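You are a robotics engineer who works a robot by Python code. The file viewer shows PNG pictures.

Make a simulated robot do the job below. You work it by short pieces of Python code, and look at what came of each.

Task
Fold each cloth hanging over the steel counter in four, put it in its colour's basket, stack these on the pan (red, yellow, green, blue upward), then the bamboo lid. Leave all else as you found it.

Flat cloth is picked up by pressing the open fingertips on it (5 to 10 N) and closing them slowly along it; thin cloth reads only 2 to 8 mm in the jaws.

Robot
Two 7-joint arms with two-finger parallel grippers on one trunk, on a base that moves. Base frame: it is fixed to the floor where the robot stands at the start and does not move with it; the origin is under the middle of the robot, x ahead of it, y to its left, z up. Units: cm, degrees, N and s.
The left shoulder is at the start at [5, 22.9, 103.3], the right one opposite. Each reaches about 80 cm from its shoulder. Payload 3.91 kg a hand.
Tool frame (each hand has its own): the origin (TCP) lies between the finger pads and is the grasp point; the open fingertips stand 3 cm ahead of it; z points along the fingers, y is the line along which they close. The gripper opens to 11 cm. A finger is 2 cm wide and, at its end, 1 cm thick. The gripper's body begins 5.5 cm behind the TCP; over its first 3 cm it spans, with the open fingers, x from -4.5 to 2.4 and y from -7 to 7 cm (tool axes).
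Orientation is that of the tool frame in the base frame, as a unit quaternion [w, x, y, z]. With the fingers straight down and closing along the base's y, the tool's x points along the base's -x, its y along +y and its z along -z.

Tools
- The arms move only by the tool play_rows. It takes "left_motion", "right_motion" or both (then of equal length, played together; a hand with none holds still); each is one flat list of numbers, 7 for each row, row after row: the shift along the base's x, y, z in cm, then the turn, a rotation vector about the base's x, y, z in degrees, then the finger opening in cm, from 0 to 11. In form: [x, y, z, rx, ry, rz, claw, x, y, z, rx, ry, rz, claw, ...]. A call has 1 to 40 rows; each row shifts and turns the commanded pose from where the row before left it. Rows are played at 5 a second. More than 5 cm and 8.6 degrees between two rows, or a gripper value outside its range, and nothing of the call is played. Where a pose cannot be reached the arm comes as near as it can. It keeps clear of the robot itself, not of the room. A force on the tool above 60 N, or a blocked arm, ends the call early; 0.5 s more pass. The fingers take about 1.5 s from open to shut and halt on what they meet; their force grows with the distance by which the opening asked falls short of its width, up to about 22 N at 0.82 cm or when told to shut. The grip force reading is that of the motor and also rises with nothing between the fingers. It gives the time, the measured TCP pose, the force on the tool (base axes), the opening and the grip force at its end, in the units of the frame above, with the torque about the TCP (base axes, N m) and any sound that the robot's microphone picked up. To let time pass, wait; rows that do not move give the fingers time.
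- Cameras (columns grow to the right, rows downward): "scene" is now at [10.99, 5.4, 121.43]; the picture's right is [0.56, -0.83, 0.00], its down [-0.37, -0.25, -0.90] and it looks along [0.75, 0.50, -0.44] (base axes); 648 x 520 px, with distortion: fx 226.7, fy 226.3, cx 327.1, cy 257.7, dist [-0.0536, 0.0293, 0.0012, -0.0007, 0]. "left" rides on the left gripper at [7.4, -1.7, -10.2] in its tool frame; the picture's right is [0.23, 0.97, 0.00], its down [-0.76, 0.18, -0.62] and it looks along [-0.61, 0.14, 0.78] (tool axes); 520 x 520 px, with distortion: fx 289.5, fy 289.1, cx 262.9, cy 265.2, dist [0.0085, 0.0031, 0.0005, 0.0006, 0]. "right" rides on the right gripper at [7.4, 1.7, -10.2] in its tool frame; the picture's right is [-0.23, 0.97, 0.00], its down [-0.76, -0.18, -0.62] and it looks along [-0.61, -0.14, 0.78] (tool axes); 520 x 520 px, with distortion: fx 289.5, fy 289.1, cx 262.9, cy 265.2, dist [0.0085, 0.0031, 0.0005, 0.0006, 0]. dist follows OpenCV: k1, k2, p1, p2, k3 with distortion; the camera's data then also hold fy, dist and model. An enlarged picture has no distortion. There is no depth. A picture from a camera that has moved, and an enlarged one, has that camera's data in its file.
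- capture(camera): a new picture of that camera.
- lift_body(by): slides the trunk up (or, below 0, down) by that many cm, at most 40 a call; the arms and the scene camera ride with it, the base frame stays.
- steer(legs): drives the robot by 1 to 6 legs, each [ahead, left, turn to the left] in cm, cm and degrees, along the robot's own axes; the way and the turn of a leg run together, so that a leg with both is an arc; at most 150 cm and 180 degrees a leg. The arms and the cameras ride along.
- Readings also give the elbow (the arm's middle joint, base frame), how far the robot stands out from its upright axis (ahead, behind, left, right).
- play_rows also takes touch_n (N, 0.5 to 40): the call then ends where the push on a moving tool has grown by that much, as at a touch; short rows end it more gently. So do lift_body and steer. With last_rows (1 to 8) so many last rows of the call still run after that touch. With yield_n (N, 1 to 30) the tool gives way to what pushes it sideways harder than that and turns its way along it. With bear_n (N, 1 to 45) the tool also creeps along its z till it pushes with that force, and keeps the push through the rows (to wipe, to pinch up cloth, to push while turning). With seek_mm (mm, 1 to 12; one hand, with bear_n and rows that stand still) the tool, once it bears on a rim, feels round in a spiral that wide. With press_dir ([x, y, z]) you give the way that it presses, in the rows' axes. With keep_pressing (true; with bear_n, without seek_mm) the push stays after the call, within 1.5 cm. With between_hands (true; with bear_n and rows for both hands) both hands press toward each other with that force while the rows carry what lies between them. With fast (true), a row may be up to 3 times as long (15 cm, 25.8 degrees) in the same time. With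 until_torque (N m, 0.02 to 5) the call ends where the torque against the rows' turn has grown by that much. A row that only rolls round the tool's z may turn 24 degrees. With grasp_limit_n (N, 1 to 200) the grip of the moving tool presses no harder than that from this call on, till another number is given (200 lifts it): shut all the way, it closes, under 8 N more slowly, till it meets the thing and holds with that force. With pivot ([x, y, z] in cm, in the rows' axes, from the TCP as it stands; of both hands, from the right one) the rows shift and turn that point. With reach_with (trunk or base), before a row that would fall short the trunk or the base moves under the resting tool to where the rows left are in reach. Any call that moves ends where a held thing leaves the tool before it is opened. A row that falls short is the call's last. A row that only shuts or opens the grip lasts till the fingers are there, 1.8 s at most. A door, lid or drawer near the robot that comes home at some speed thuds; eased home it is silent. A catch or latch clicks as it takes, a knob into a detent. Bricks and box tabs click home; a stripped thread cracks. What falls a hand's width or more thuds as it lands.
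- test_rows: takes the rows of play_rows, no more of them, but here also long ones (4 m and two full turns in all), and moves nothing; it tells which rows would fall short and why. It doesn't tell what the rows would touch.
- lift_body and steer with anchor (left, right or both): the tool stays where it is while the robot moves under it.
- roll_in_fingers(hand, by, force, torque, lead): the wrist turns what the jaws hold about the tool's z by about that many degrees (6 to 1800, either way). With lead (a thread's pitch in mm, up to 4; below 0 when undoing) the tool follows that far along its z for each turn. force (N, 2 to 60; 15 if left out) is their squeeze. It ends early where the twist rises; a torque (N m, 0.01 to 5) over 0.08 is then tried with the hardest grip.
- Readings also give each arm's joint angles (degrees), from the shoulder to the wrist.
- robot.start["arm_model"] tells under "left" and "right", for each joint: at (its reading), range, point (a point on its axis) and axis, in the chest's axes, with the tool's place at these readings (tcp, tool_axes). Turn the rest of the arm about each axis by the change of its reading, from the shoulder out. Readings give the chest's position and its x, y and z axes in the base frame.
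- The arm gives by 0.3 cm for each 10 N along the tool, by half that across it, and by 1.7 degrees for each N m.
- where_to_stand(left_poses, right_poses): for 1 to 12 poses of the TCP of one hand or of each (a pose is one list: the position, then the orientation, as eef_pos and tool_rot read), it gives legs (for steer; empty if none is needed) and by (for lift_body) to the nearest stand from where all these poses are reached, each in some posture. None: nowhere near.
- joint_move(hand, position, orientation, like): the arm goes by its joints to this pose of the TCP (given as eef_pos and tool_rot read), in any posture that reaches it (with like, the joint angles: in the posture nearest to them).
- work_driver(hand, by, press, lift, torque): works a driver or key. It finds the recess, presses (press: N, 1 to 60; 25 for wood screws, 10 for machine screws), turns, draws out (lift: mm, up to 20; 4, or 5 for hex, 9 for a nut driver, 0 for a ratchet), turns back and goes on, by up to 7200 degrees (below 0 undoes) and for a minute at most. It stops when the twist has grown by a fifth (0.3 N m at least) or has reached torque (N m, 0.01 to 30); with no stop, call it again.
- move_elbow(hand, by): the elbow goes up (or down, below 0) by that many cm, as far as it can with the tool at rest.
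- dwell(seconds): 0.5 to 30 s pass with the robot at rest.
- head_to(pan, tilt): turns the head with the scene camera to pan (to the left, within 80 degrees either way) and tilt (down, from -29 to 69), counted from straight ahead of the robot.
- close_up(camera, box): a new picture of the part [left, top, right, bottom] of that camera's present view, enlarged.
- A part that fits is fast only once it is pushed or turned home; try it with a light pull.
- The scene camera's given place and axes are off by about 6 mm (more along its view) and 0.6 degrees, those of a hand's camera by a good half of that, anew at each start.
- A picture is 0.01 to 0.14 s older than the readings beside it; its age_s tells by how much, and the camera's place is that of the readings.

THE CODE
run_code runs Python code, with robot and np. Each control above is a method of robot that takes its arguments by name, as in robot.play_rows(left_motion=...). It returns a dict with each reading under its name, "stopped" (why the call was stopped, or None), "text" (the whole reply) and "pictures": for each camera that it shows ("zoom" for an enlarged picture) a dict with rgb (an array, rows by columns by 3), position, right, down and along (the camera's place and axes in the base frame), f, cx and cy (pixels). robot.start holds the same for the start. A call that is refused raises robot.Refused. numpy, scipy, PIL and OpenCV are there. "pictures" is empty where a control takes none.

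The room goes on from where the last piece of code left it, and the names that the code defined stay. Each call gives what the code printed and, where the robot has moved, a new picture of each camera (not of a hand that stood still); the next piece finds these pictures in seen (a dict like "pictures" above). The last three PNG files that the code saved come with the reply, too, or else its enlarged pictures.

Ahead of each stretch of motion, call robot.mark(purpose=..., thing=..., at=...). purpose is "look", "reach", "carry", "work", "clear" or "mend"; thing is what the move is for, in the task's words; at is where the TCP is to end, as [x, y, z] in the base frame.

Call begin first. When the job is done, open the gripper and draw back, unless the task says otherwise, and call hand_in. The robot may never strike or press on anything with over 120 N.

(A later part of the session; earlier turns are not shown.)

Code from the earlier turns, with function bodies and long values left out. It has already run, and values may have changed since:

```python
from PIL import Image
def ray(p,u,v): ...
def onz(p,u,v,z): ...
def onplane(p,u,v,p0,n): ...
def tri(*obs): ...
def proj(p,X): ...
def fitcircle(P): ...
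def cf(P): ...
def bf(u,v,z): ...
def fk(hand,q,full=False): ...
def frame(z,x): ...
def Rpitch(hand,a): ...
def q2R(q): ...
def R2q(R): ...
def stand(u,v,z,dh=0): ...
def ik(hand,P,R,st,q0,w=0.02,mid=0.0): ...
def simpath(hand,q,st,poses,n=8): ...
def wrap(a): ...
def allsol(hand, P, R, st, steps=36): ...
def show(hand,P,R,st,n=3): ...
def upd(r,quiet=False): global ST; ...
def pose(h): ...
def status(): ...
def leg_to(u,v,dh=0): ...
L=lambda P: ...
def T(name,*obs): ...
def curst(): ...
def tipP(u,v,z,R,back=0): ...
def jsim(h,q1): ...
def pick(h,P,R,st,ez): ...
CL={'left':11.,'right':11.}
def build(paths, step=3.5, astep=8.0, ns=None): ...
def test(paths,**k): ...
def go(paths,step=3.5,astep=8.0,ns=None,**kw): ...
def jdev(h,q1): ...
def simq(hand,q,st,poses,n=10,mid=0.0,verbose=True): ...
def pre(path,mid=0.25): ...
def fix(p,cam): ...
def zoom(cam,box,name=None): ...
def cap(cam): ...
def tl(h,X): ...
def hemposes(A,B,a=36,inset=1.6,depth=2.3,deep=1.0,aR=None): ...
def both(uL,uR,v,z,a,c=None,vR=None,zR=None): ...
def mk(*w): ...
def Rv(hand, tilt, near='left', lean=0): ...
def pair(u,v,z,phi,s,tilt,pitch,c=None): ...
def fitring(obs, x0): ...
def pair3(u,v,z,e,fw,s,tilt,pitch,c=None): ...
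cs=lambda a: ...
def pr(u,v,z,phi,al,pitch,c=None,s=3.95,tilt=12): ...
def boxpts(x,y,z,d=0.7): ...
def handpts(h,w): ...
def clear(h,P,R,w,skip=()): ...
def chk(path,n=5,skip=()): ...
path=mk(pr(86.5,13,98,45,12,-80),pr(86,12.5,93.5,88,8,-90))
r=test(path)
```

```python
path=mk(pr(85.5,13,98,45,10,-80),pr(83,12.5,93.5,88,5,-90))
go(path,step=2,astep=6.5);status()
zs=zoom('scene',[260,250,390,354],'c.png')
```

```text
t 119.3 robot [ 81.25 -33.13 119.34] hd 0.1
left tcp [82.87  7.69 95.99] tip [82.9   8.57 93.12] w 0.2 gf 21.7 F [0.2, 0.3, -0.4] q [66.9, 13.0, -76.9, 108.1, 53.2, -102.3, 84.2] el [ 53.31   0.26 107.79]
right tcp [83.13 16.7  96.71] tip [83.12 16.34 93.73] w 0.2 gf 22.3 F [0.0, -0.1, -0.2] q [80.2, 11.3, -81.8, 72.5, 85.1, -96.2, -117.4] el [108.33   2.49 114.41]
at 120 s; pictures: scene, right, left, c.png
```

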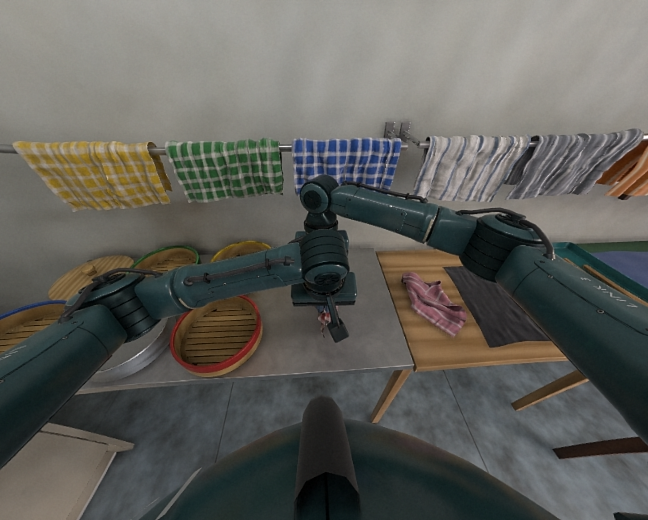

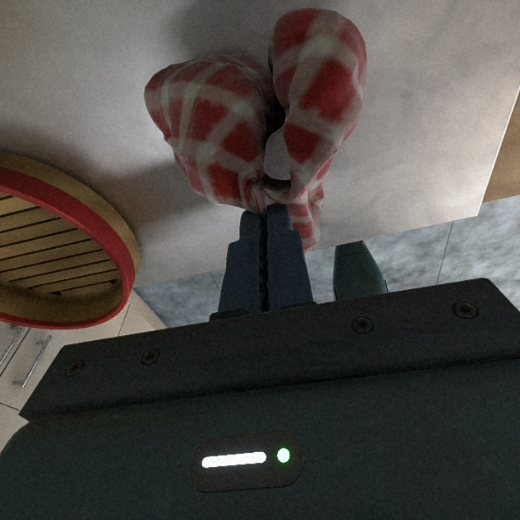

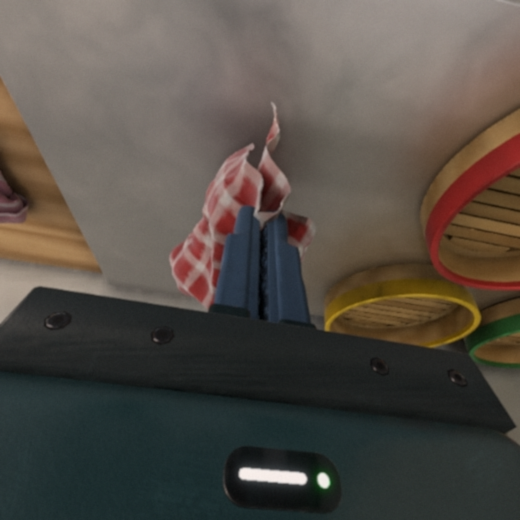

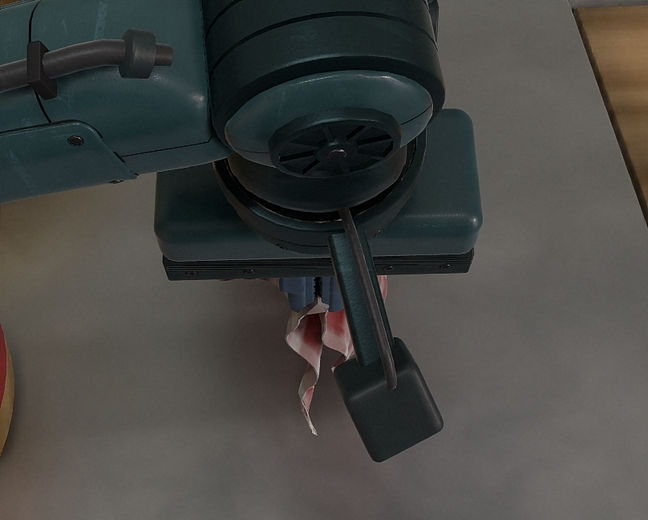

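```python
path=mk(pr(75.5,12,95,84,8,-58),pr(77.5,12,91,86,5,-55),pr(82.5,12.3,86,88,0,-55),pr(88,12.5,82.5,88,0,-55))
chk(path);pre(path);r=test(path)
if 'short' not in r['text']:
    go(path,step=[2,1.5,1.5,1.5],astep=6);status()
    zs=zoom('scene',[260,260,390,364],'c.png')
```

```text
left [((11.6, 'red'), (16.7, 'top')), ((9.7, 'top'), (12.6, 'top')), ((5.2, 'top'), (8.3, 'top')), ((1.7, 'top'), (4.8, 'top'))]
right [((13.5, 'red'), (18.9, 'top')), ((10.6, 'top'), (14.0, 'top')), ((5.2, 'top'), (8.3, 'top')), ((1.7, 'top'), (4.8, 'top'))]
  left [  86.    8. -100.  107.   65. -114.   90.] 0.0 elbow [ 56.18   2.79 116.8 ] min z 108.4
  left [  87.   -1. -108.   96.   70. -108.   91.] 0.0 elbow [ 60.61   2.84 117.23] min z 116.9
  left [  82.  -12. -112.   77.   74. -103.   86.] 0.0 elbow [ 66.63   1.54 114.65] min z 114.6
  left [  70.  -22. -106.   57.   60. -106.   77.] 0.02 elbow [ 71.84  -1.97 109.03] min z 109.0
  right [  71.   19.  -72.   84.   88.  -72. -120.] 0.0 elbow [112.56   0.63 110.2 ] min z 110.2
  right [  66.   21.  -72.   81.   92.  -70. -130.] 0.0 elbow [113.76  -0.67 107.72] min z 107.7
  right [  61.   24.  -71.   72.   97.  -73. -143.] 0.0 elbow [114.99  -2.1  105.71] min z 105.7
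  right [  57.   29.  -70.   70.   98.  -73. -152.] 0.0 elbow [117.49  -3.91 104.63] min z 104.6
12 rows: every row is in reach
t 124.3 robot [ 81.25 -33.13 119.45] hd 0.1
left tcp [89.51  7.82 84.86] tip [87.84  8.51 82.46] w 0.2 gf 22.1 F [0.3, 0.3, 0.0] q [73.8, -23.6, -112.3, 56.6, 68.3, -101.7, 78.9] el [ 72.45  -1.68 111.  ]
right tcp [89.87 17.09 84.93] tip [88.16 16.51 82.53] w 0.2 gf 22.5 F [-0.2, 0.2, 0.3] q [56.0, 28.2, -67.7, 69.4, 97.0, -73.9, -151.9] el [117.25  -4.02 104.32]
at 124 s; pictures: scene, right, left, c.png
```

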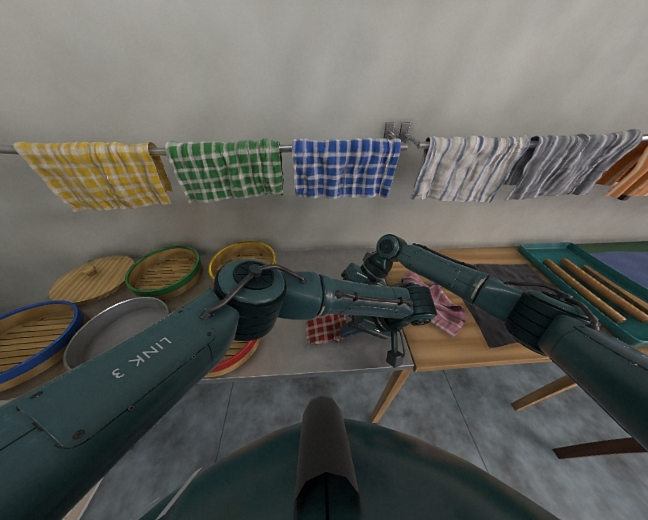

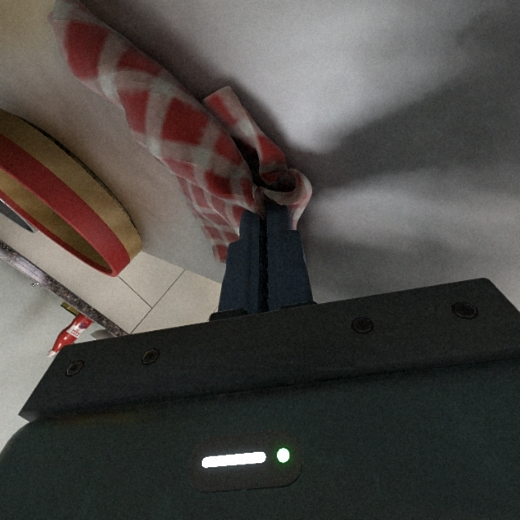

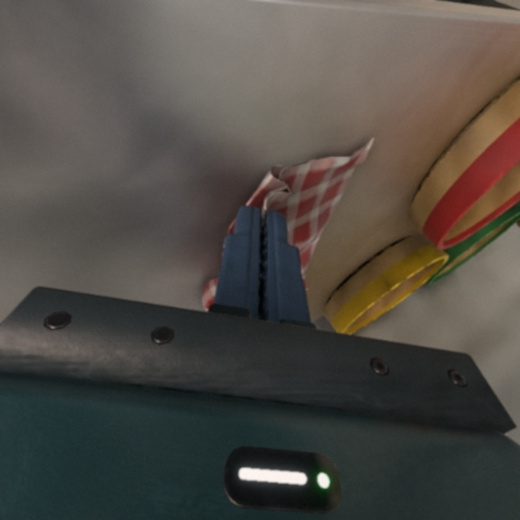

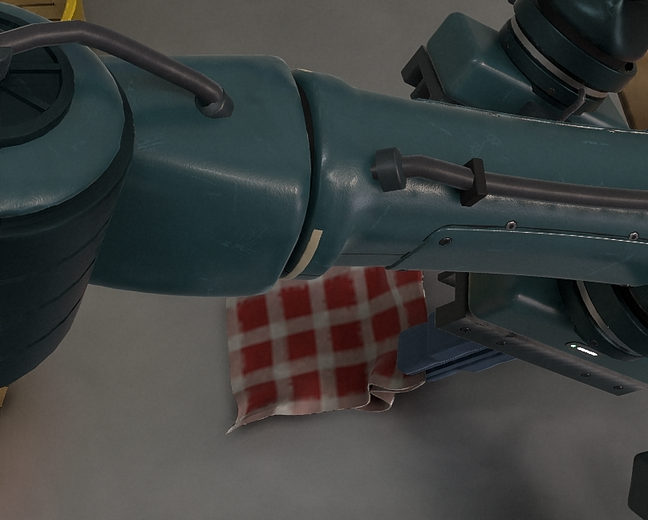

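```python
def one(h,u,v,z,phi,pitch,c=None,tilt=0):
    return pair(u,v,z,phi,0,tilt,pitch,c)[0 if h=='left' else 1]
path=mk(pr(88,12.5,82.4,88,0,-55,2.0),pr(91,12.5,85.5,86,0,-60,2.4))
path['left']+=[one('left',84,6,88,45,-75,3.5,8),one('left',77,6.5,86.5,0,-88,4.0)]
path['right']+=[one('right',97,17,90,45,-72,3.5,8),one('right',99,10,92,0,-75,4.0)]
pre(path);r=test(path)
if 'short' not in r['text']:
    go(path,step=[1,1.5,2.5,2.5],astep=7,ns=[3,0,0,0]);status()
    zs=zoom('scene',[270,270,400,374],'c.png')
```

```text
left [  68.  -22. -105.   56.   58. -106.   77.] 0.02 elbow [ 71.82  -2.18 108.69] min z 108.7
  left [  67.  -22.  -94.   59.   50. -110.   73.] 0.02 elbow [ 71.88  -2.36 108.32] min z 108.3
  left [ 74.   8. -95. 105.  58. -94.  51.] 0.0 elbow [ 55.87   1.66 110.94] min z 108.4
  left [ 78.  24. -97. 106.  74. -82.  -6.] 0.0 elbow [ 47.79   0.36 113.13] min z 111.2
  right [  56.   28.  -67.   70.   97.  -74. -152.] 0.0 elbow [117.22  -4.14 104.21] min z 104.2
  right [  59.   33.  -68.   76.   95.  -78. -145.] 0.0 elbow [119.57  -4.29 106.29] min z 104.4
  right [ 63.  46. -69.  98.  79. -75. -89.] 0.0 elbow [125.05  -6.97 109.68] min z 106.6
  right [ 63.  49. -72. 122.  60. -91. -22.] 0.0 elbow [126.27  -8.   110.2 ] min z 109.8
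15 rows: every row is in reach
t 128.8 robot [ 81.25 -33.13 119.35] hd 0.1
left tcp [77.    6.46 89.42] tip [76.99  6.55 86.42] w 3.91 gf 0.0 F [-0.1, -0.4, -0.1] q [85.9, 22.1, -105.7, 105.2, 79.8, -74.5, -4.8] el [ 48.48   1.21 116.7 ]
right tcp [98.96  9.3  94.93] tip [98.97 10.06 92.03] w 4.06 gf 0.0 F [0.1, -0.1, -0.1] q [64.5, 48.5, -72.8, 121.4, 60.6, -91.5, -20.8] el [126.22  -7.81 110.38]
at 129 s; pictures: scene, right, left, c.png
```

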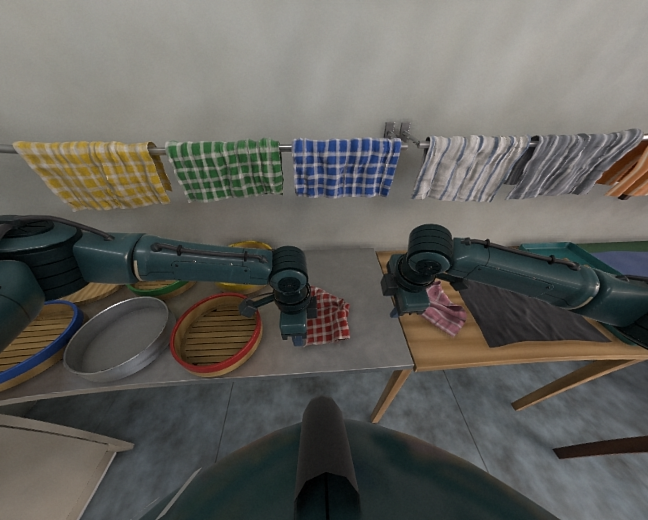

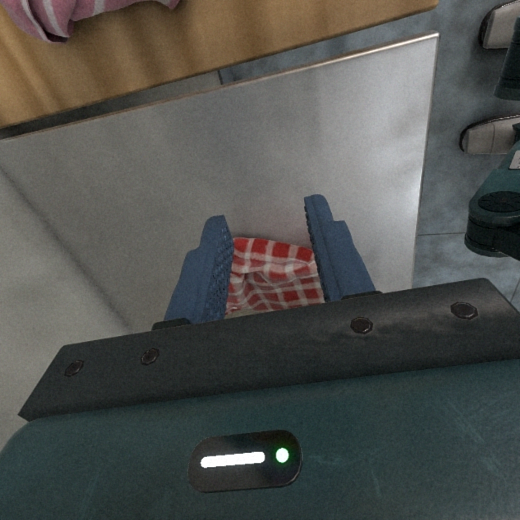

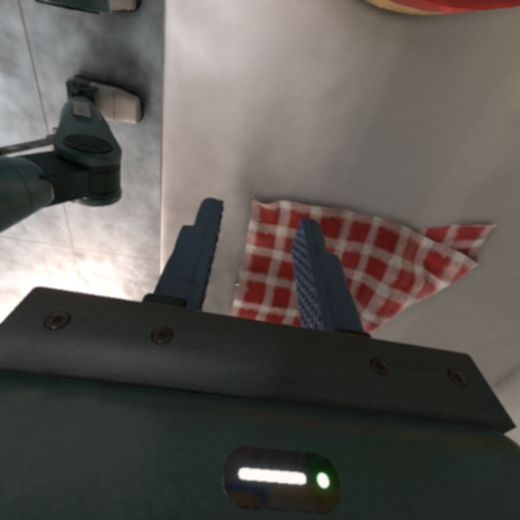

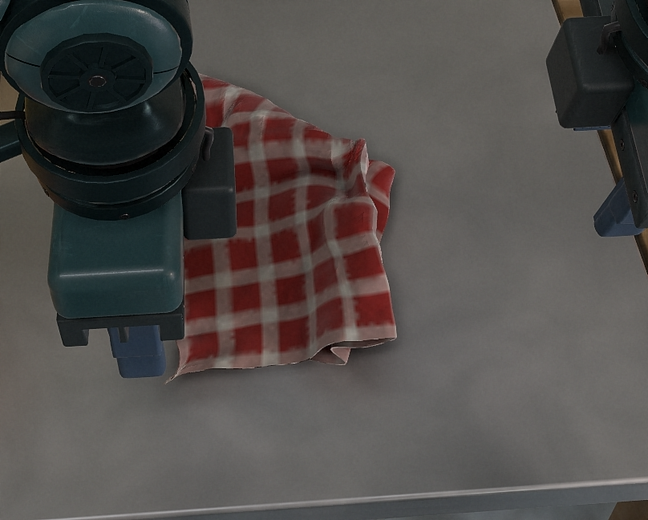

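```python
Lc=cap('left')
T('A',(Lc,252,199),(zs,168,381))
print([cf(onz(Lc,u,v,80.4)) for u,v in[(252,203),(246,240),(240,275),(233,310),(290,202),(350,210),(420,230),(495,225),(478,263)]])
print([cf(onz(zs,u,v,80.4)) for u,v in[(180,375),(240,369),(300,362),(347,364),(396,338),(178,340)]])
zl=zoom('left',[190,160,350,320],'a.png')
```

```text
A [78.04  6.32 80.7 ] [0.27, 0.27]
[array([78.67,  6.64, 80.4 ]), array([81.84,  6.85, 80.4 ]), array([85.45,  7.07, 80.4 ]), array([89.86,  7.23, 80.4 ]), array([78.01,  9.27, 80.4 ]), array([77.67, 13.76, 80.4 ]), array([78.09, 19.82, 80.4 ]), array([76.46, 25.25, 80.4 ]), array([79.97, 26.56, 80.4 ])]
[array([78.48,  6.5 , 80.4 ]), array([81.55,  6.62, 80.4 ]), array([84.65,  6.8 , 80.4 ]), array([87.06,  6.53, 80.4 ]), array([89.77,  7.79, 80.4 ]), array([78.36,  8.42, 80.4 ])]
at 129 s; pictures: a.png
```

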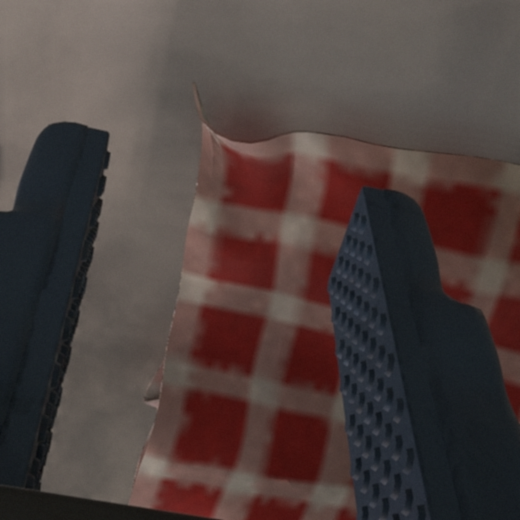

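```python
def pinch(hands,ws=(2.9,2.0,1.3,0),f=7,nb=4):
    m={h+'_motion':sum([[0,0,0,0,0,0,CL[h]] for _ in range(nb)]+[[0,0,0,0,0,0,w] for w in ws],[]) for h in hands}
    r=upd(robot.play_rows(**m,bear_n=f))
    for h in hands: CL[h]=0.
    return r
path={'left':[one('left',79.8,8.1,81.0,0,-86,4.0)]}
robot.mark(purpose='mend',thing='red cloth',at=L(path['left'][0][0]))
go(path,step=1.6)
go({'left':[(None,None,None)]},ns=[4],bear_n=7);status()
z0=zoom('left',[180,150,350,320],'b.png')
pinch(['left'],nb=0);status()
zl=zoom('left',[180,150,350,320],'a.png')
```

```text
t 131.1 robot [ 81.25 -33.13 119.37] hd 0.1
left tcp [79.81  7.95 83.23] tip [79.81  8.15 80.24] w 3.91 gf 0.0 F [-0.9, 1.0, 7.2] q [78.9, 15.1, -108.5, 94.8, 72.5, -69.6, -5.0] el [ 52.2    1.66 112.9 ]
right tcp [98.94  9.26 94.97] tip [98.96 10.02 92.07] w 4.06 gf 0.1 F [-0.2, 0.0, -0.1] q [64.5, 48.5, -72.8, 121.4, 60.6, -91.4, -20.9] el [126.22  -7.81 110.38]
t 133.3 robot [ 81.25 -33.13 119.35] hd 0.1
left tcp [79.87  8.04 83.13] tip [79.89  8.27 80.14] w 0.22 gf 22.0 F [-0.8, -0.5, 7.1] q [78.7, 15.1, -108.5, 94.8, 72.1, -69.3, -5.1] el [ 52.16   1.56 112.79]
right tcp [98.95  9.25 94.95] tip [98.96 10.01 92.05] w 4.06 gf 0.0 F [0.0, 0.0, -0.1] q [64.5, 48.5, -72.8, 121.4, 60.6, -91.4, -20.9] el [126.22  -7.81 110.38]
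at 133 s; pictures: scene, left, b.png, a.png
```

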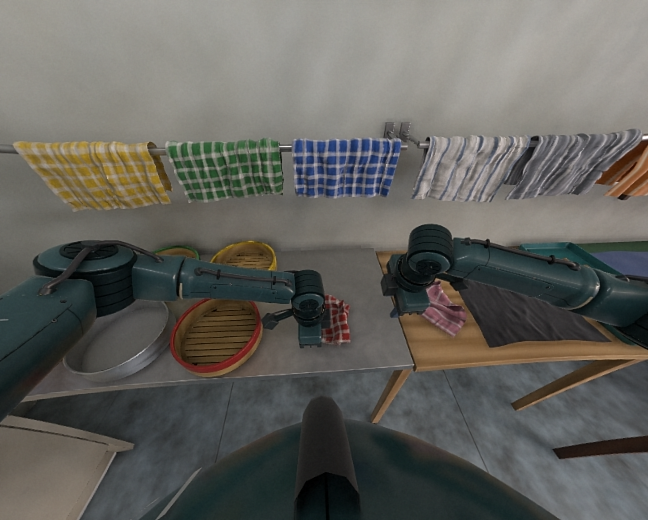

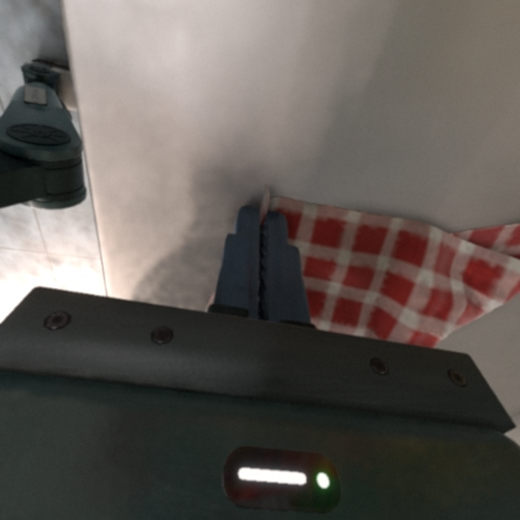

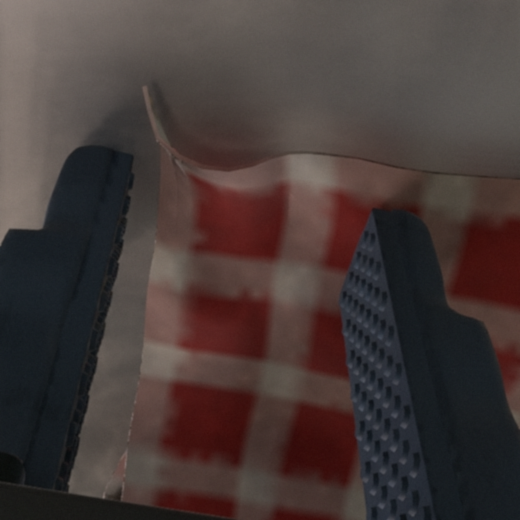

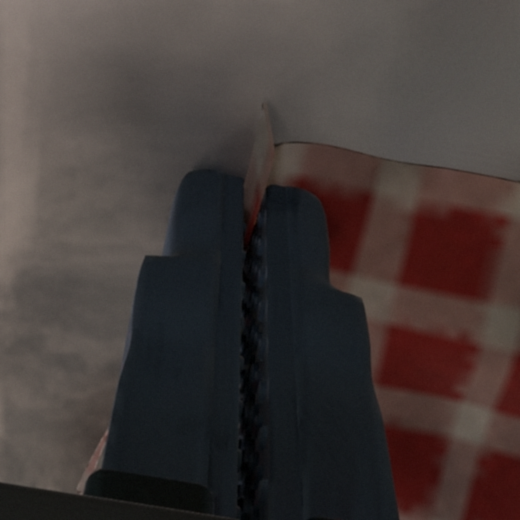

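```python
path={'left':[one('left',80,9,90,0,-80),one('left',78,12,114,0,-55)]}
pre(path);r=test(path)
if 'short' not in r['text']:
    go(path,step=2.5);status()
    zs=zoom('scene',[240,200,420,360],'c.png')
```

```text
left [  88.   18. -102.  105.   75.  -78.   -0.] 0.0 elbow [ 50.79   1.93 118.  ] min z 113.3
  left [114.  23. -89. 115.  80. -91.   2.] 0.0 elbow [ 47.96  -1.51 131.4 ] min z 119.4
10 rows: every row is in reach
t 136.6 robot [ 81.25 -33.13 119.32] hd 0.1
left tcp [ 77.89  10.26 116.25] tip [ 77.87  11.97 113.79] w 0.22 gf 21.2 F [-0.1, -0.3, -0.7] q [113.4, 23.4, -88.9, 115.5, 79.2, -91.7, 1.9] el [ 47.98  -1.27 131.  ]
right tcp [98.94  9.29 94.93] tip [98.96 10.06 92.03] w 4.06 gf 0.2 F [-0.3, 0.0, -0.1] q [64.5, 48.5, -72.7, 121.4, 60.6, -91.5, -20.9] el [126.22  -7.81 110.38]
at 137 s; pictures: scene, left, c.png
```

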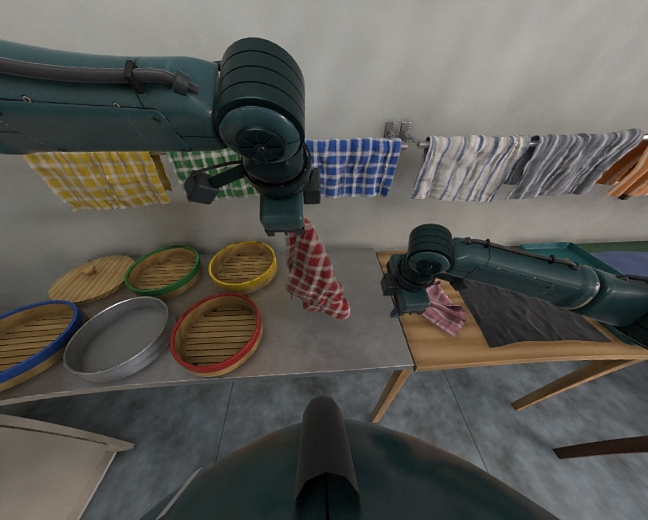

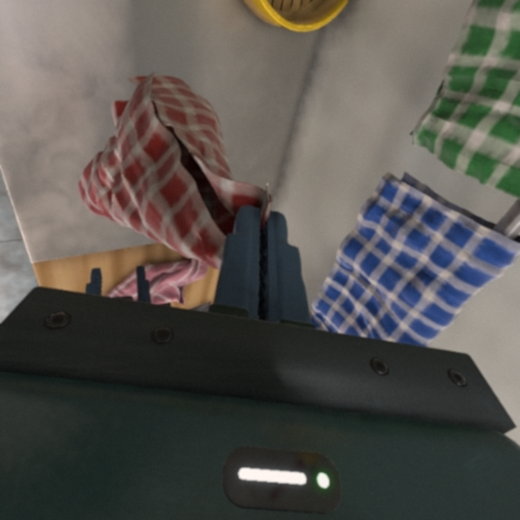

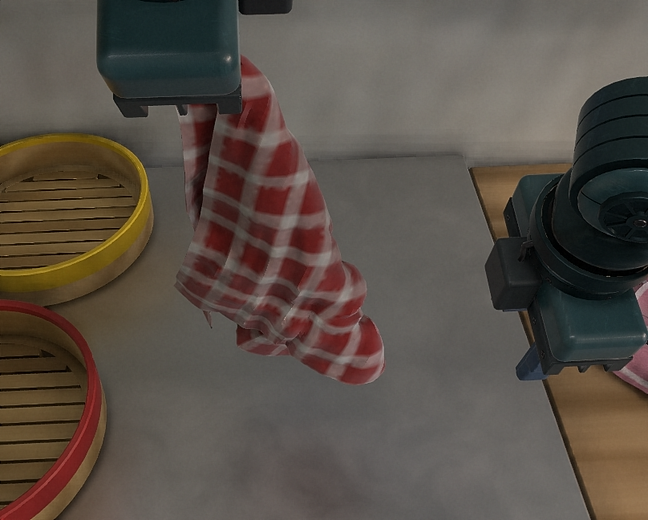

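```python
zs=zoom('scene',[265,205,385,330],'c.png');zl=zoom('left',[65,55,295,285],'a.png');Rc=cap('right');Image.fromarray(Rc['rgb']).save('b.png')
```

```text
at 139 s; pictures: c.png, a.png, b.png
```

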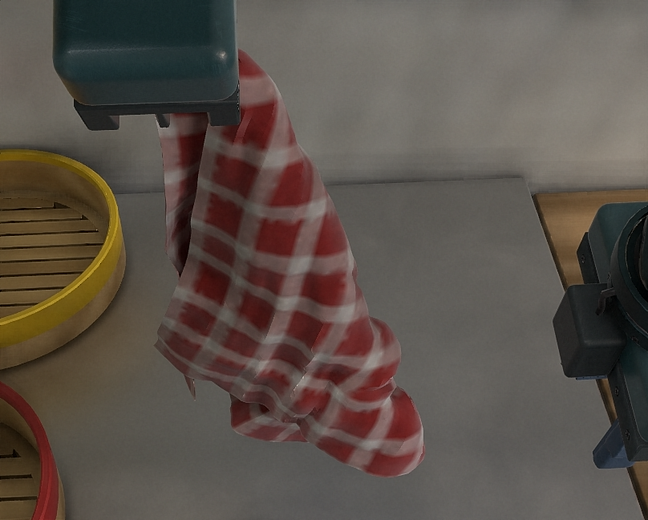

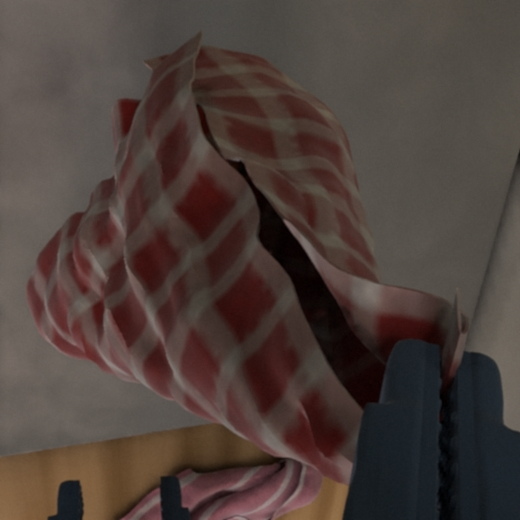

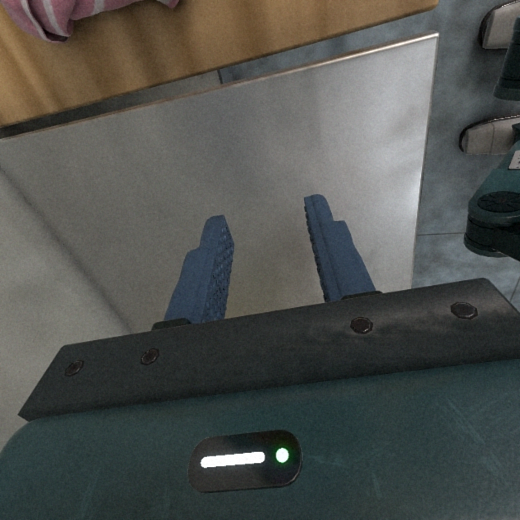

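```python
T('B',(zs,156,345),(zl,200,33))
T('D?',(zs,195,399),(zl,145,62))
T('third',(zs,232,428),(zl,114,100))
T('lump',(zs,415,462),(zl,30,290))
```

```text
B [74.41 12.89 95.44] [0.06, 0.06]
D? [76.24 12.   91.66] [0.03, 0.03]
third [78.2  11.22 89.76] [0.06, 0.06]
lump [87.67  7.53 89.75] [1.03, 1.03]
at 139 s; pictures: none, as the robot has not moved
```

```python
path={'left':[one('left',90,10,111,50,-75),one('left',98,9,106.5,90,-108),one('left',89,8.5,95,80,-112),one('left',80,8,87,50,-100),one('left',75,8,84,15,-85)],
      'right':[one('right',112,3,101,0,-65),one('right',118,0,104,0,-62),(None,None,None),(None,None,None),one('right',103,5,93,0,-78)]}
pre(path);chk(path);r=test(path,step=2.2,astep=7)
if 'short' not in r['text']:
    go(path,step=[2.5,2.5,2,2,3.5],astep=7);status()
    zs=zoom('scene',[265,255,425,383],'c.png')
```

```text
left [ 112.   -9.  -92.   73.  101. -101.   40.] 0.0 elbow [ 64.99   0.12 130.66] min z 130.7
  left [101.  -3. -88.  77. 103. -76.  80.] 0.0 elbow [ 61.99   2.23 125.27] min z 125.3
  left [ 87.  16. -94.  95.  96. -65.  67.] 0.0 elbow [ 51.92   2.26 117.84] min z 117.8
  left [  83.   21. -101.   95.   91.  -72.   33.] 0.0 elbow [ 49.26   1.35 115.56] min z 115.6
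  left [  85.   24. -109.  105.   75.  -72.   10.] 0.0 elbow [ 47.73   0.9  116.16] min z 115.6
  right [ 69.  89. -64. 143.  73. -79. -34.] 0.16 elbow [135.26 -25.18 119.25] min z 111.1
  right [ 72. 109. -64. 143.  84. -69. -51.] 0.55 elbow [134.27 -35.41 122.69] min z 119.6
  right [ 67.  49. -76. 121.  62. -90. -20.] 0.46 elbow [126.38  -7.51 111.38] min z 111.4
  right [ 69.  49. -78. 121.  62. -89. -19.] 0.0 elbow [126.47  -7.38 111.99] min z 111.4
  right [ 70.  61. -78. 131.  68. -88. -20.] 0.0 elbow [130.42 -11.92 113.97] min z 112.2
left [((29.7, 'red'), (34.4, 'red')), ((26.1, 'top'), (32.4, 'top')), ((14.6, 'top'), (18.9, 'red')), ((6.8, 'top'), (9.8, 'red')), ((3.9, 'top'), (8.6, 'red'))]
right [((12.9, 'top'), (20.1, 'top')), ((20.3, 'top'), (29.7, 'top')), ((24.9, 'top'), (33.6, 'top')), ((24.9, 'top'), (33.6, 'top')), ((12.4, 'top'), (20.5, 'top'))]
38 rows: right hand would fall short: row 13 (row 13: joint 4 at its end (1 is at the shoulder); short by 0.9 cm and 1.0 degrees; another posture of the arm reaches the last pose; with reach_with the robot looks for a place from which the rows are in reach)
at 139 s; pictures: scene
```

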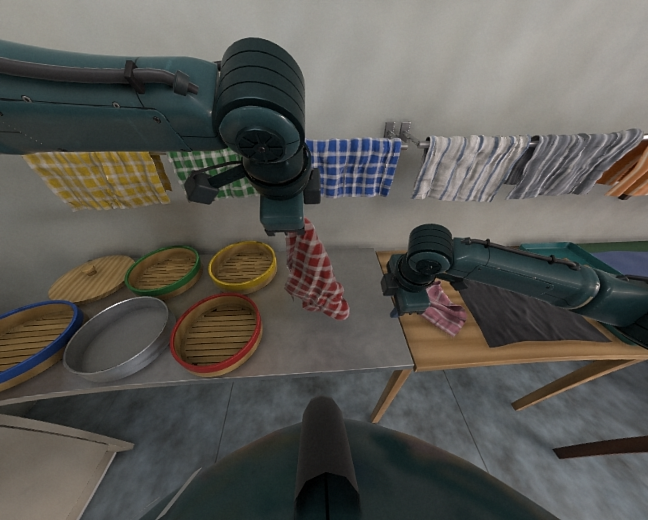

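```python
path['right']=[one('right',112,9,95,0,-75),one('right',116,9,96,0,-75),(None,None,None),one('right',110,8,95,0,-78),one('right',103,6,92,0,-80)]
r=test(path,step=2.2,astep=7)
if 'short' not in r['text']:
    go(path,step=[2.5,2.5,2,2,2.5],astep=7);status()
    zs=zoom('scene',[265,255,425,383],'c.png')
```

```text
35 rows: every row is in reach
t 146.4 robot [ 81.25 -33.13 119.42] hd 0.1
left tcp [74.99  7.65 86.98] tip [74.94  7.89 83.99] w 0.22 gf 21.6 F [-0.2, 0.1, 0.0] q [85.0, 23.9, -109.4, 104.7, 74.7, -71.1, 9.6] el [ 47.6    0.85 116.19]
right tcp [103.09   5.46  94.85] tip [103.09   6.01  91.9 ] w 4.06 gf 0.0 F [-0.3, 0.0, -0.1] q [62.3, 58.6, -71.2, 127.6, 66.1, -90.1, -24.1] el [129.76 -11.79 111.7 ]
at 146 s; pictures: scene, right, left, c.png
```

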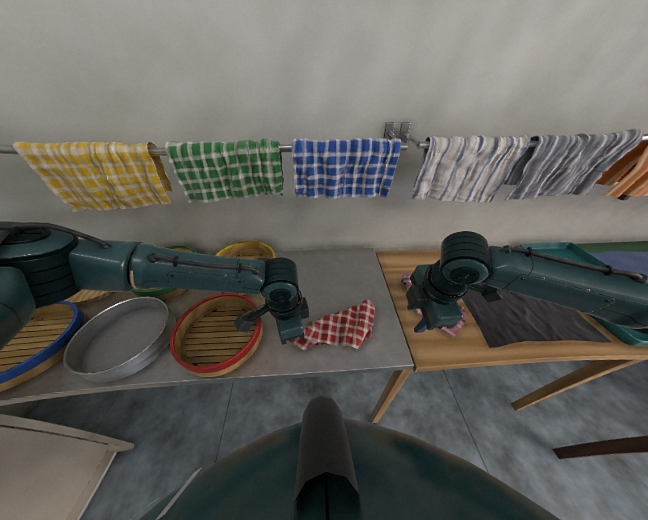

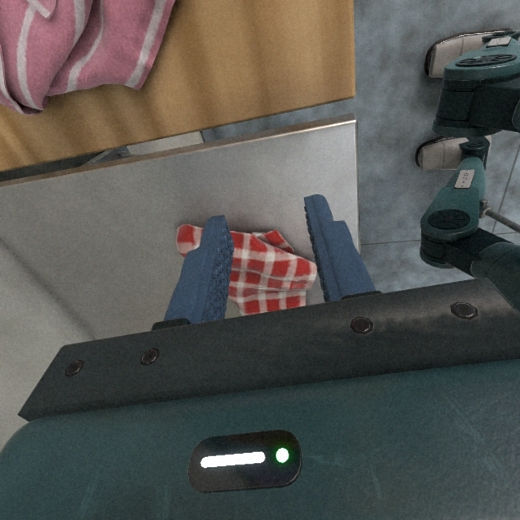

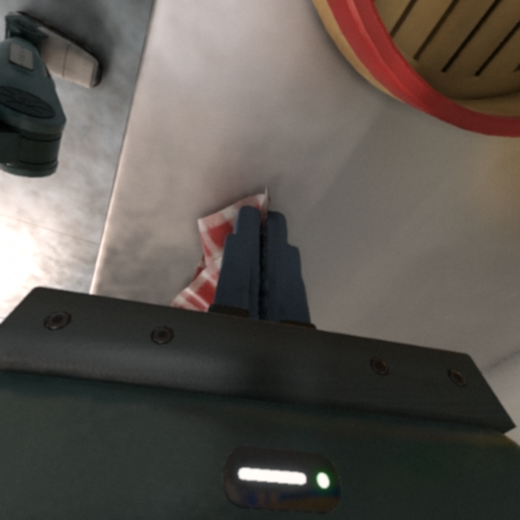

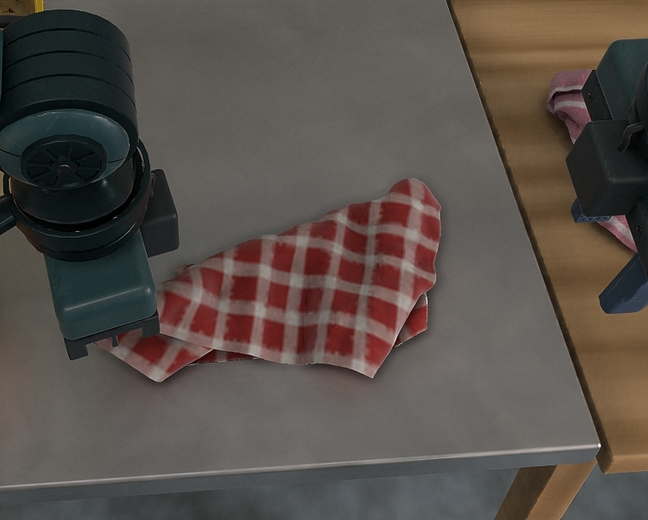

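```python
zr=zoom('right',[215,205,335,325],'a.png');zs=zoom('scene',[325,305,385,353],'c.png');Rc=cap('right')
T('B',(zs,358,470),(Rc,317,267))
```

```text
B [91.26  4.95 81.37] [0.48, 0.48]
at 146 s; pictures: a.png, c.png
```

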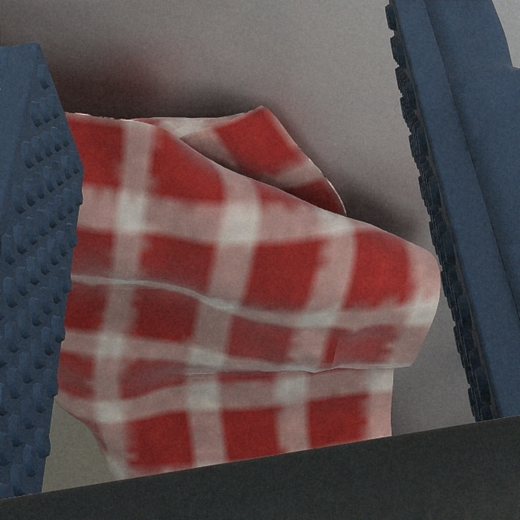

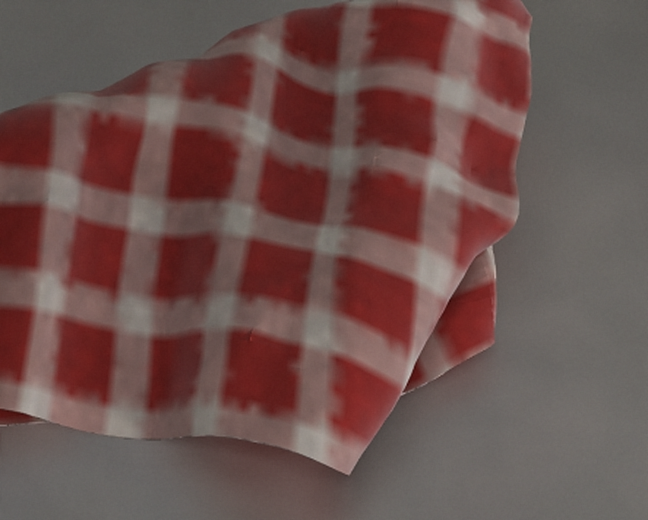

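```python
b=T('B',(zs,349,474),(zr,440,268));print(cf(onz(zs,220,436,81.)),cf(onz(zs,400,397,80.2)),cf(onz(zs,20,425,80.2)))
path={'right':[one('right',93,5.8,86,-4,-86,4.4),one('right',b[0]-1.3,b[1]+1.0,81.2,-8,-86,4.4)]}
pre(path);go(path,step=[2.6,1.6])
go({'right':[(None,None,None)]},ns=[4],bear_n=6);status()
z0=zoom('right',[180,150,350,320],'b.png')
pinch(['right'],ws=(3.2,2.2,1.3,0),f=6,nb=0);status()
zr=zoom('right',[180,150,350,320],'a.png')
```

```text
B [91.08  5.01 81.12] [0.5, 0.5]
[88.34  5.64 81.  ] [92.89  6.74 80.2 ] [83.71  6.62 80.2 ]
  right [ 61.  37. -80. 115.  62. -92. -11.] 0.0 elbow [121.49  -5.02 107.35] min z 107.4
  right [ 59.  31. -85. 108.  57. -87.  -5.] 0.0 elbow [118.32  -4.02 105.35] min z 105.4
t 149.9 robot [ 81.25 -33.13 119.43] hd 0.1
left tcp [75.03  7.66 86.99] tip [74.98  7.89 84.  ] w 0.22 gf 22.3 F [0.1, 0.1, 0.2] q [85.0, 23.8, -109.4, 104.5, 74.8, -71.1, 9.7] el [ 47.6    0.85 116.19]
right tcp [89.72  5.94 83.38] tip [89.74  6.13 80.39] w 4.36 gf 0.0 F [-0.1, -0.5, 3.2] q [54.2, 29.9, -80.3, 106.6, 54.3, -89.4, -8.2] el [117.95  -5.11 103.39]
t 156.3 robot [ 81.25 -33.13 119.42] hd 0.1
left tcp [75.03  7.65 86.99] tip [74.98  7.88 84.  ] w 0.22 gf 22.2 F [-0.2, 0.1, 0.1] q [85.0, 23.8, -109.4, 104.5, 74.9, -71.1, 9.7] el [ 47.6    0.85 116.19]
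right tcp [89.63  6.03 83.38] tip [89.65  6.24 80.39] w 0.64 gf 7.5 F [0.8, -0.4, 6.1] q [54.0, 29.8, -80.2, 106.5, 54.0, -89.4, -7.7] el [117.94  -5.09 103.32]
at 156 s; pictures: scene, right, b.png, a.png
```

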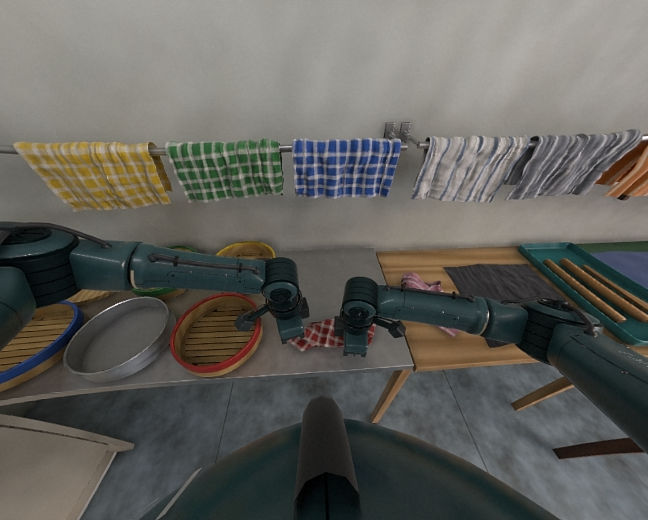

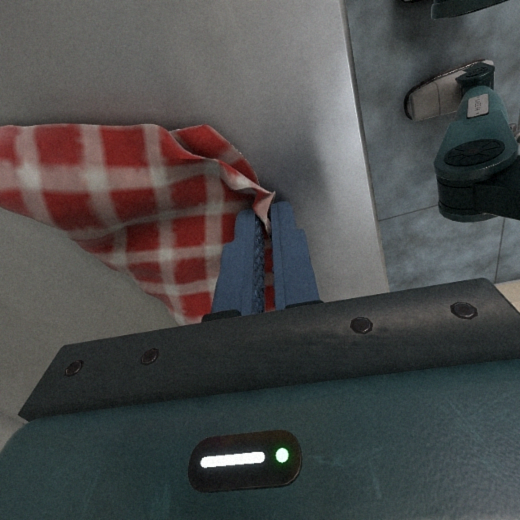

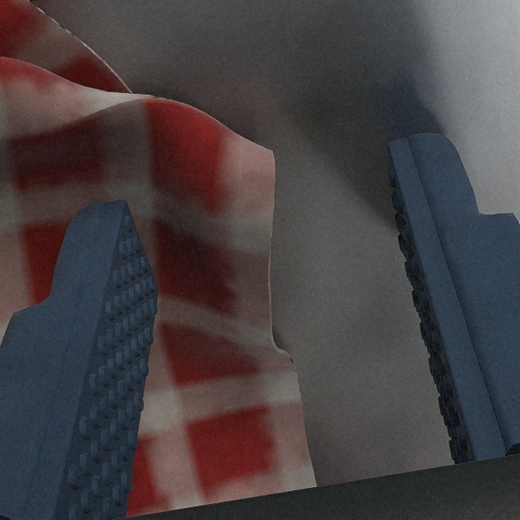

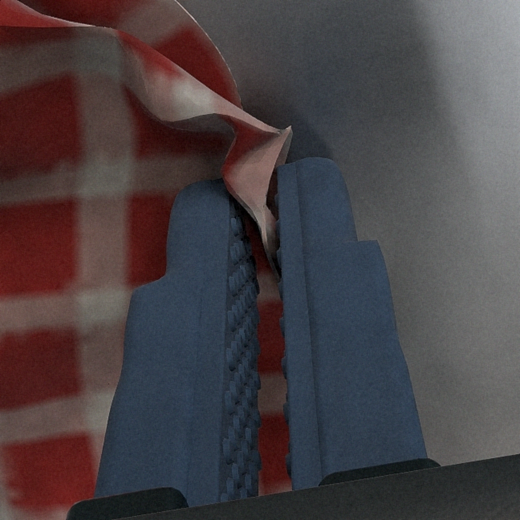

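```python
path=mk(both(76,91.5,7.5,87,-82),both(76.2,95.7,10,110,-55))
pre(path);r=test(path)
go(path,step=[1.5,2.6]);status()
zs=zoom('scene',[255,205,425,341],'c.png')
```

```text
left [  88.   24. -108.  110.   73.  -73.   -1.] 0.0 elbow [ 47.52   0.88 117.73] min z 116.4
  left [113.  27. -94. 124.  76. -88.   8.] 0.0 elbow [ 46.25  -1.82 130.48] min z 119.0
  right [ 63.  35. -80. 114.  60. -92. -13.] 0.0 elbow [120.31  -4.1  107.56] min z 103.7
  right [  88.   44.  -68.  133.   67. -103.   -9.] 0.0 elbow [124.49  -4.32 119.49] min z 108.6
9 rows: every row is in reach
t 159.6 robot [ 81.25 -33.13 119.39] hd 0.1
left tcp [ 76.92   8.09 112.62] tip [ 77.01   9.81 110.16] w 0.22 gf 22.5 F [5.6, -20.3, -1.5] q [114.2, 26.4, -94.8, 124.1, 76.3, -85.9, 8.1] el [ 46.4   -1.91 130.99]
right tcp [ 95.14   8.12 112.34] tip [ 95.05   9.84 109.88] w 0.18 gf 22.0 F [-5.6, 20.2, 0.2] q [87.9, 44.0, -68.0, 133.1, 67.6, -101.8, -8.9] el [124.43  -4.29 119.31]
at 160 s; pictures: scene, right, left, c.png
```

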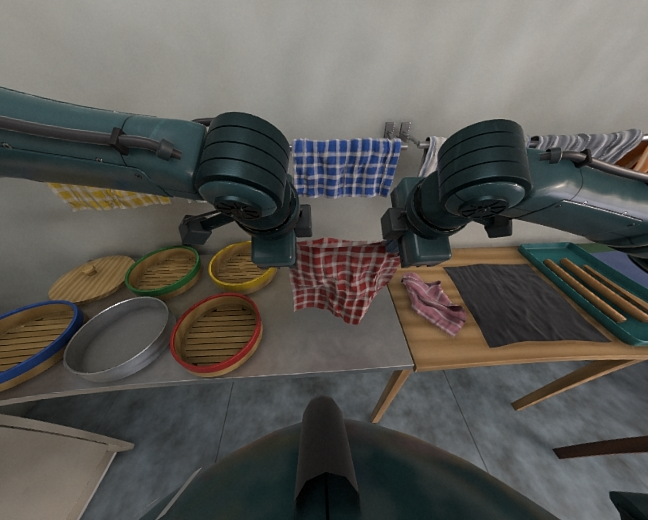

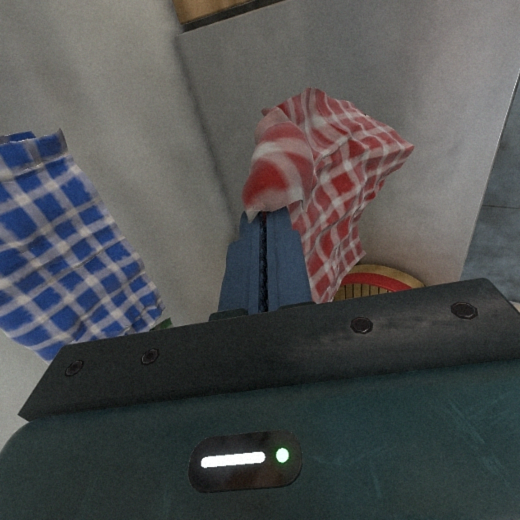

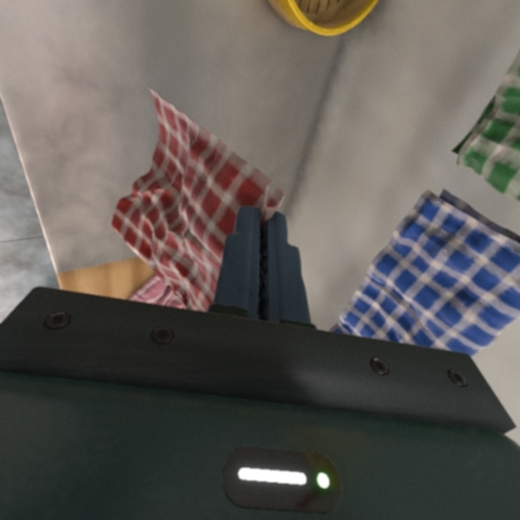

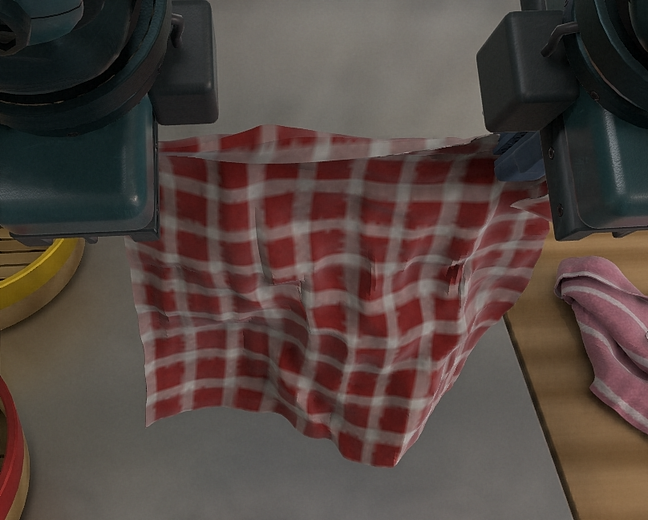

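```python
go(mk(both(77.3,94.6,10,110,-55)),ns=[2]);status()
zs=zoom('scene',[335,220,425,330],'c.png');zr=zoom('right',[215,70,435,290],'a.png');zl=zoom('left',[95,75,335,315],'b.png')
```

```text
t 162.6 robot [ 81.25 -33.13 119.22] hd 0.1
left tcp [ 77.03   8.34 112.49] tip [ 77.    10.09 110.05] w 0.22 gf 21.9 F [3.1, -13.1, -0.5] q [115.2, 24.5, -95.8, 122.9, 76.6, -87.2, 9.2] el [ 47.41  -1.8  131.39]
right tcp [ 94.83   8.3  112.48] tip [ 94.85  10.02 110.03] w 0.18 gf 21.9 F [-3.8, 13.3, -0.2] q [92.5, 42.6, -72.4, 132.0, 68.6, -101.9, -6.2] el [123.84  -3.75 120.79]
at 163 s; pictures: scene, right, c.png, a.png, b.png
```

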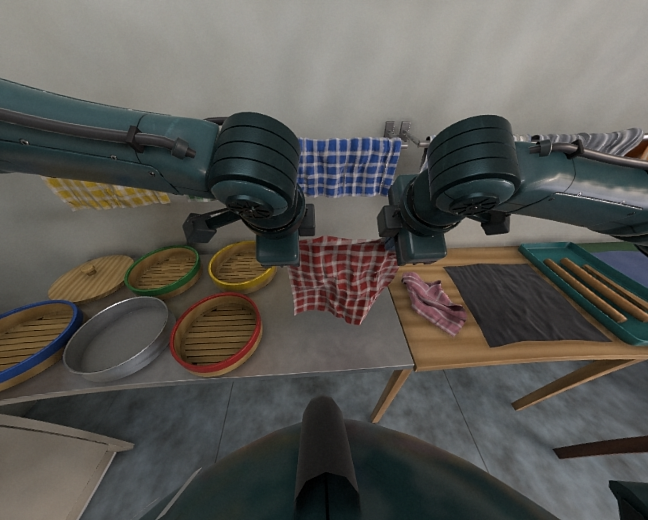

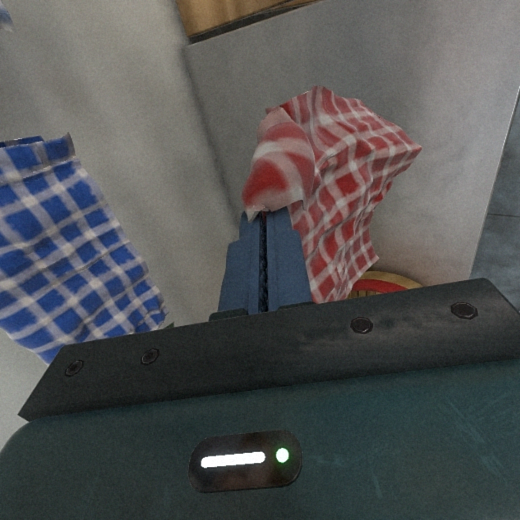

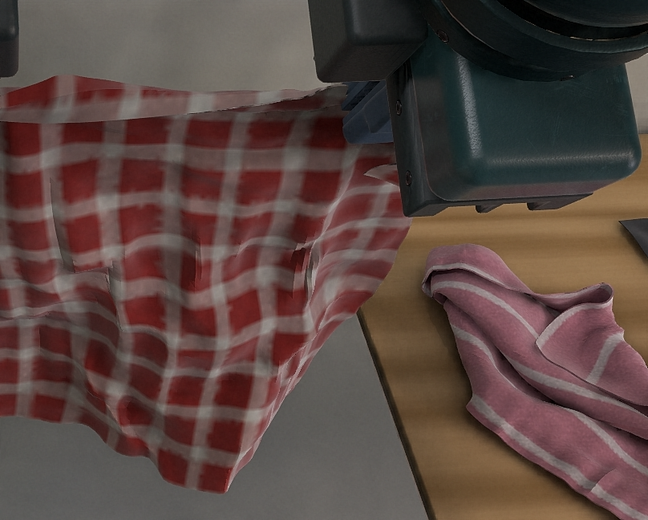

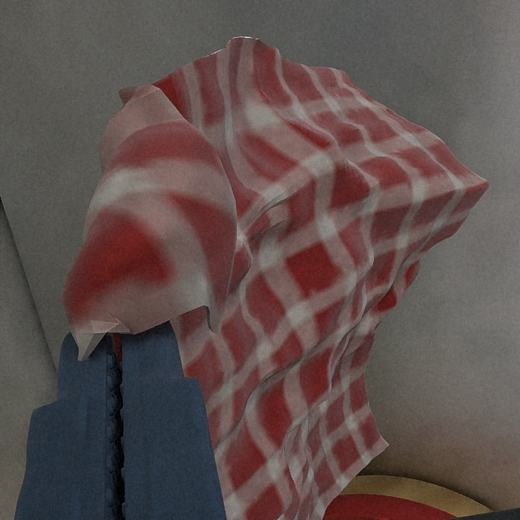

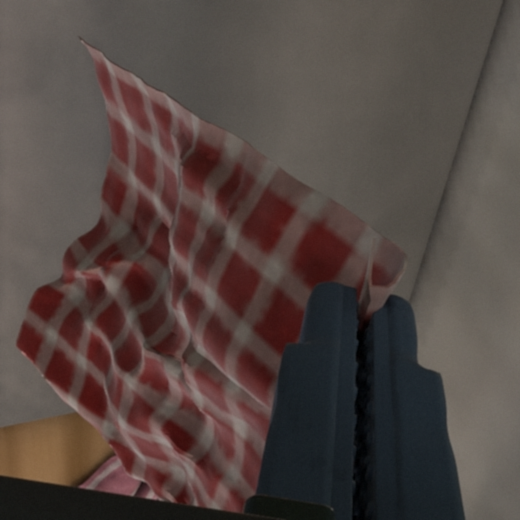

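```python
T('F',(zs,228,490),(zr,488,183));T('side',(zs,362,308),(zr,245,37));T('corner',(zs,365,172),(zr,217,330));T('D',(cap('scene'),295,314),(zl,80,39))
go(mk(both(77.9,93.9,10.5,110,-55)),ns=[2]);status()
```

```text
F [91.06  6.97 88.95] [0.53, 0.53]
side [98.5  13.8  94.51] [0.79, 0.79]
corner [ 94.94   8.41 108.22] [0.32, 0.32]
D [76.17 10.75 88.02] [0.13, 0.13]
t 164.0 robot [ 81.25 -33.13 119.23] hd 0.1
left tcp [ 77.42   8.89 112.32] tip [ 77.36  10.59 109.85] w 0.22 gf 21.9 F [-0.7, 0.3, -0.2] q [114.6, 23.4, -95.8, 120.7, 77.2, -87.4, 8.0] el [ 47.93  -1.45 131.2 ]
right tcp [ 94.31   8.86 112.41] tip [ 94.39  10.57 109.95] w 0.18 gf 22.3 F [-0.2, -0.1, 0.0] q [92.6, 40.7, -73.2, 130.2, 68.0, -102.8, -5.8] el [123.    -3.18 120.91]
at 164 s; pictures: scene, right, left
```

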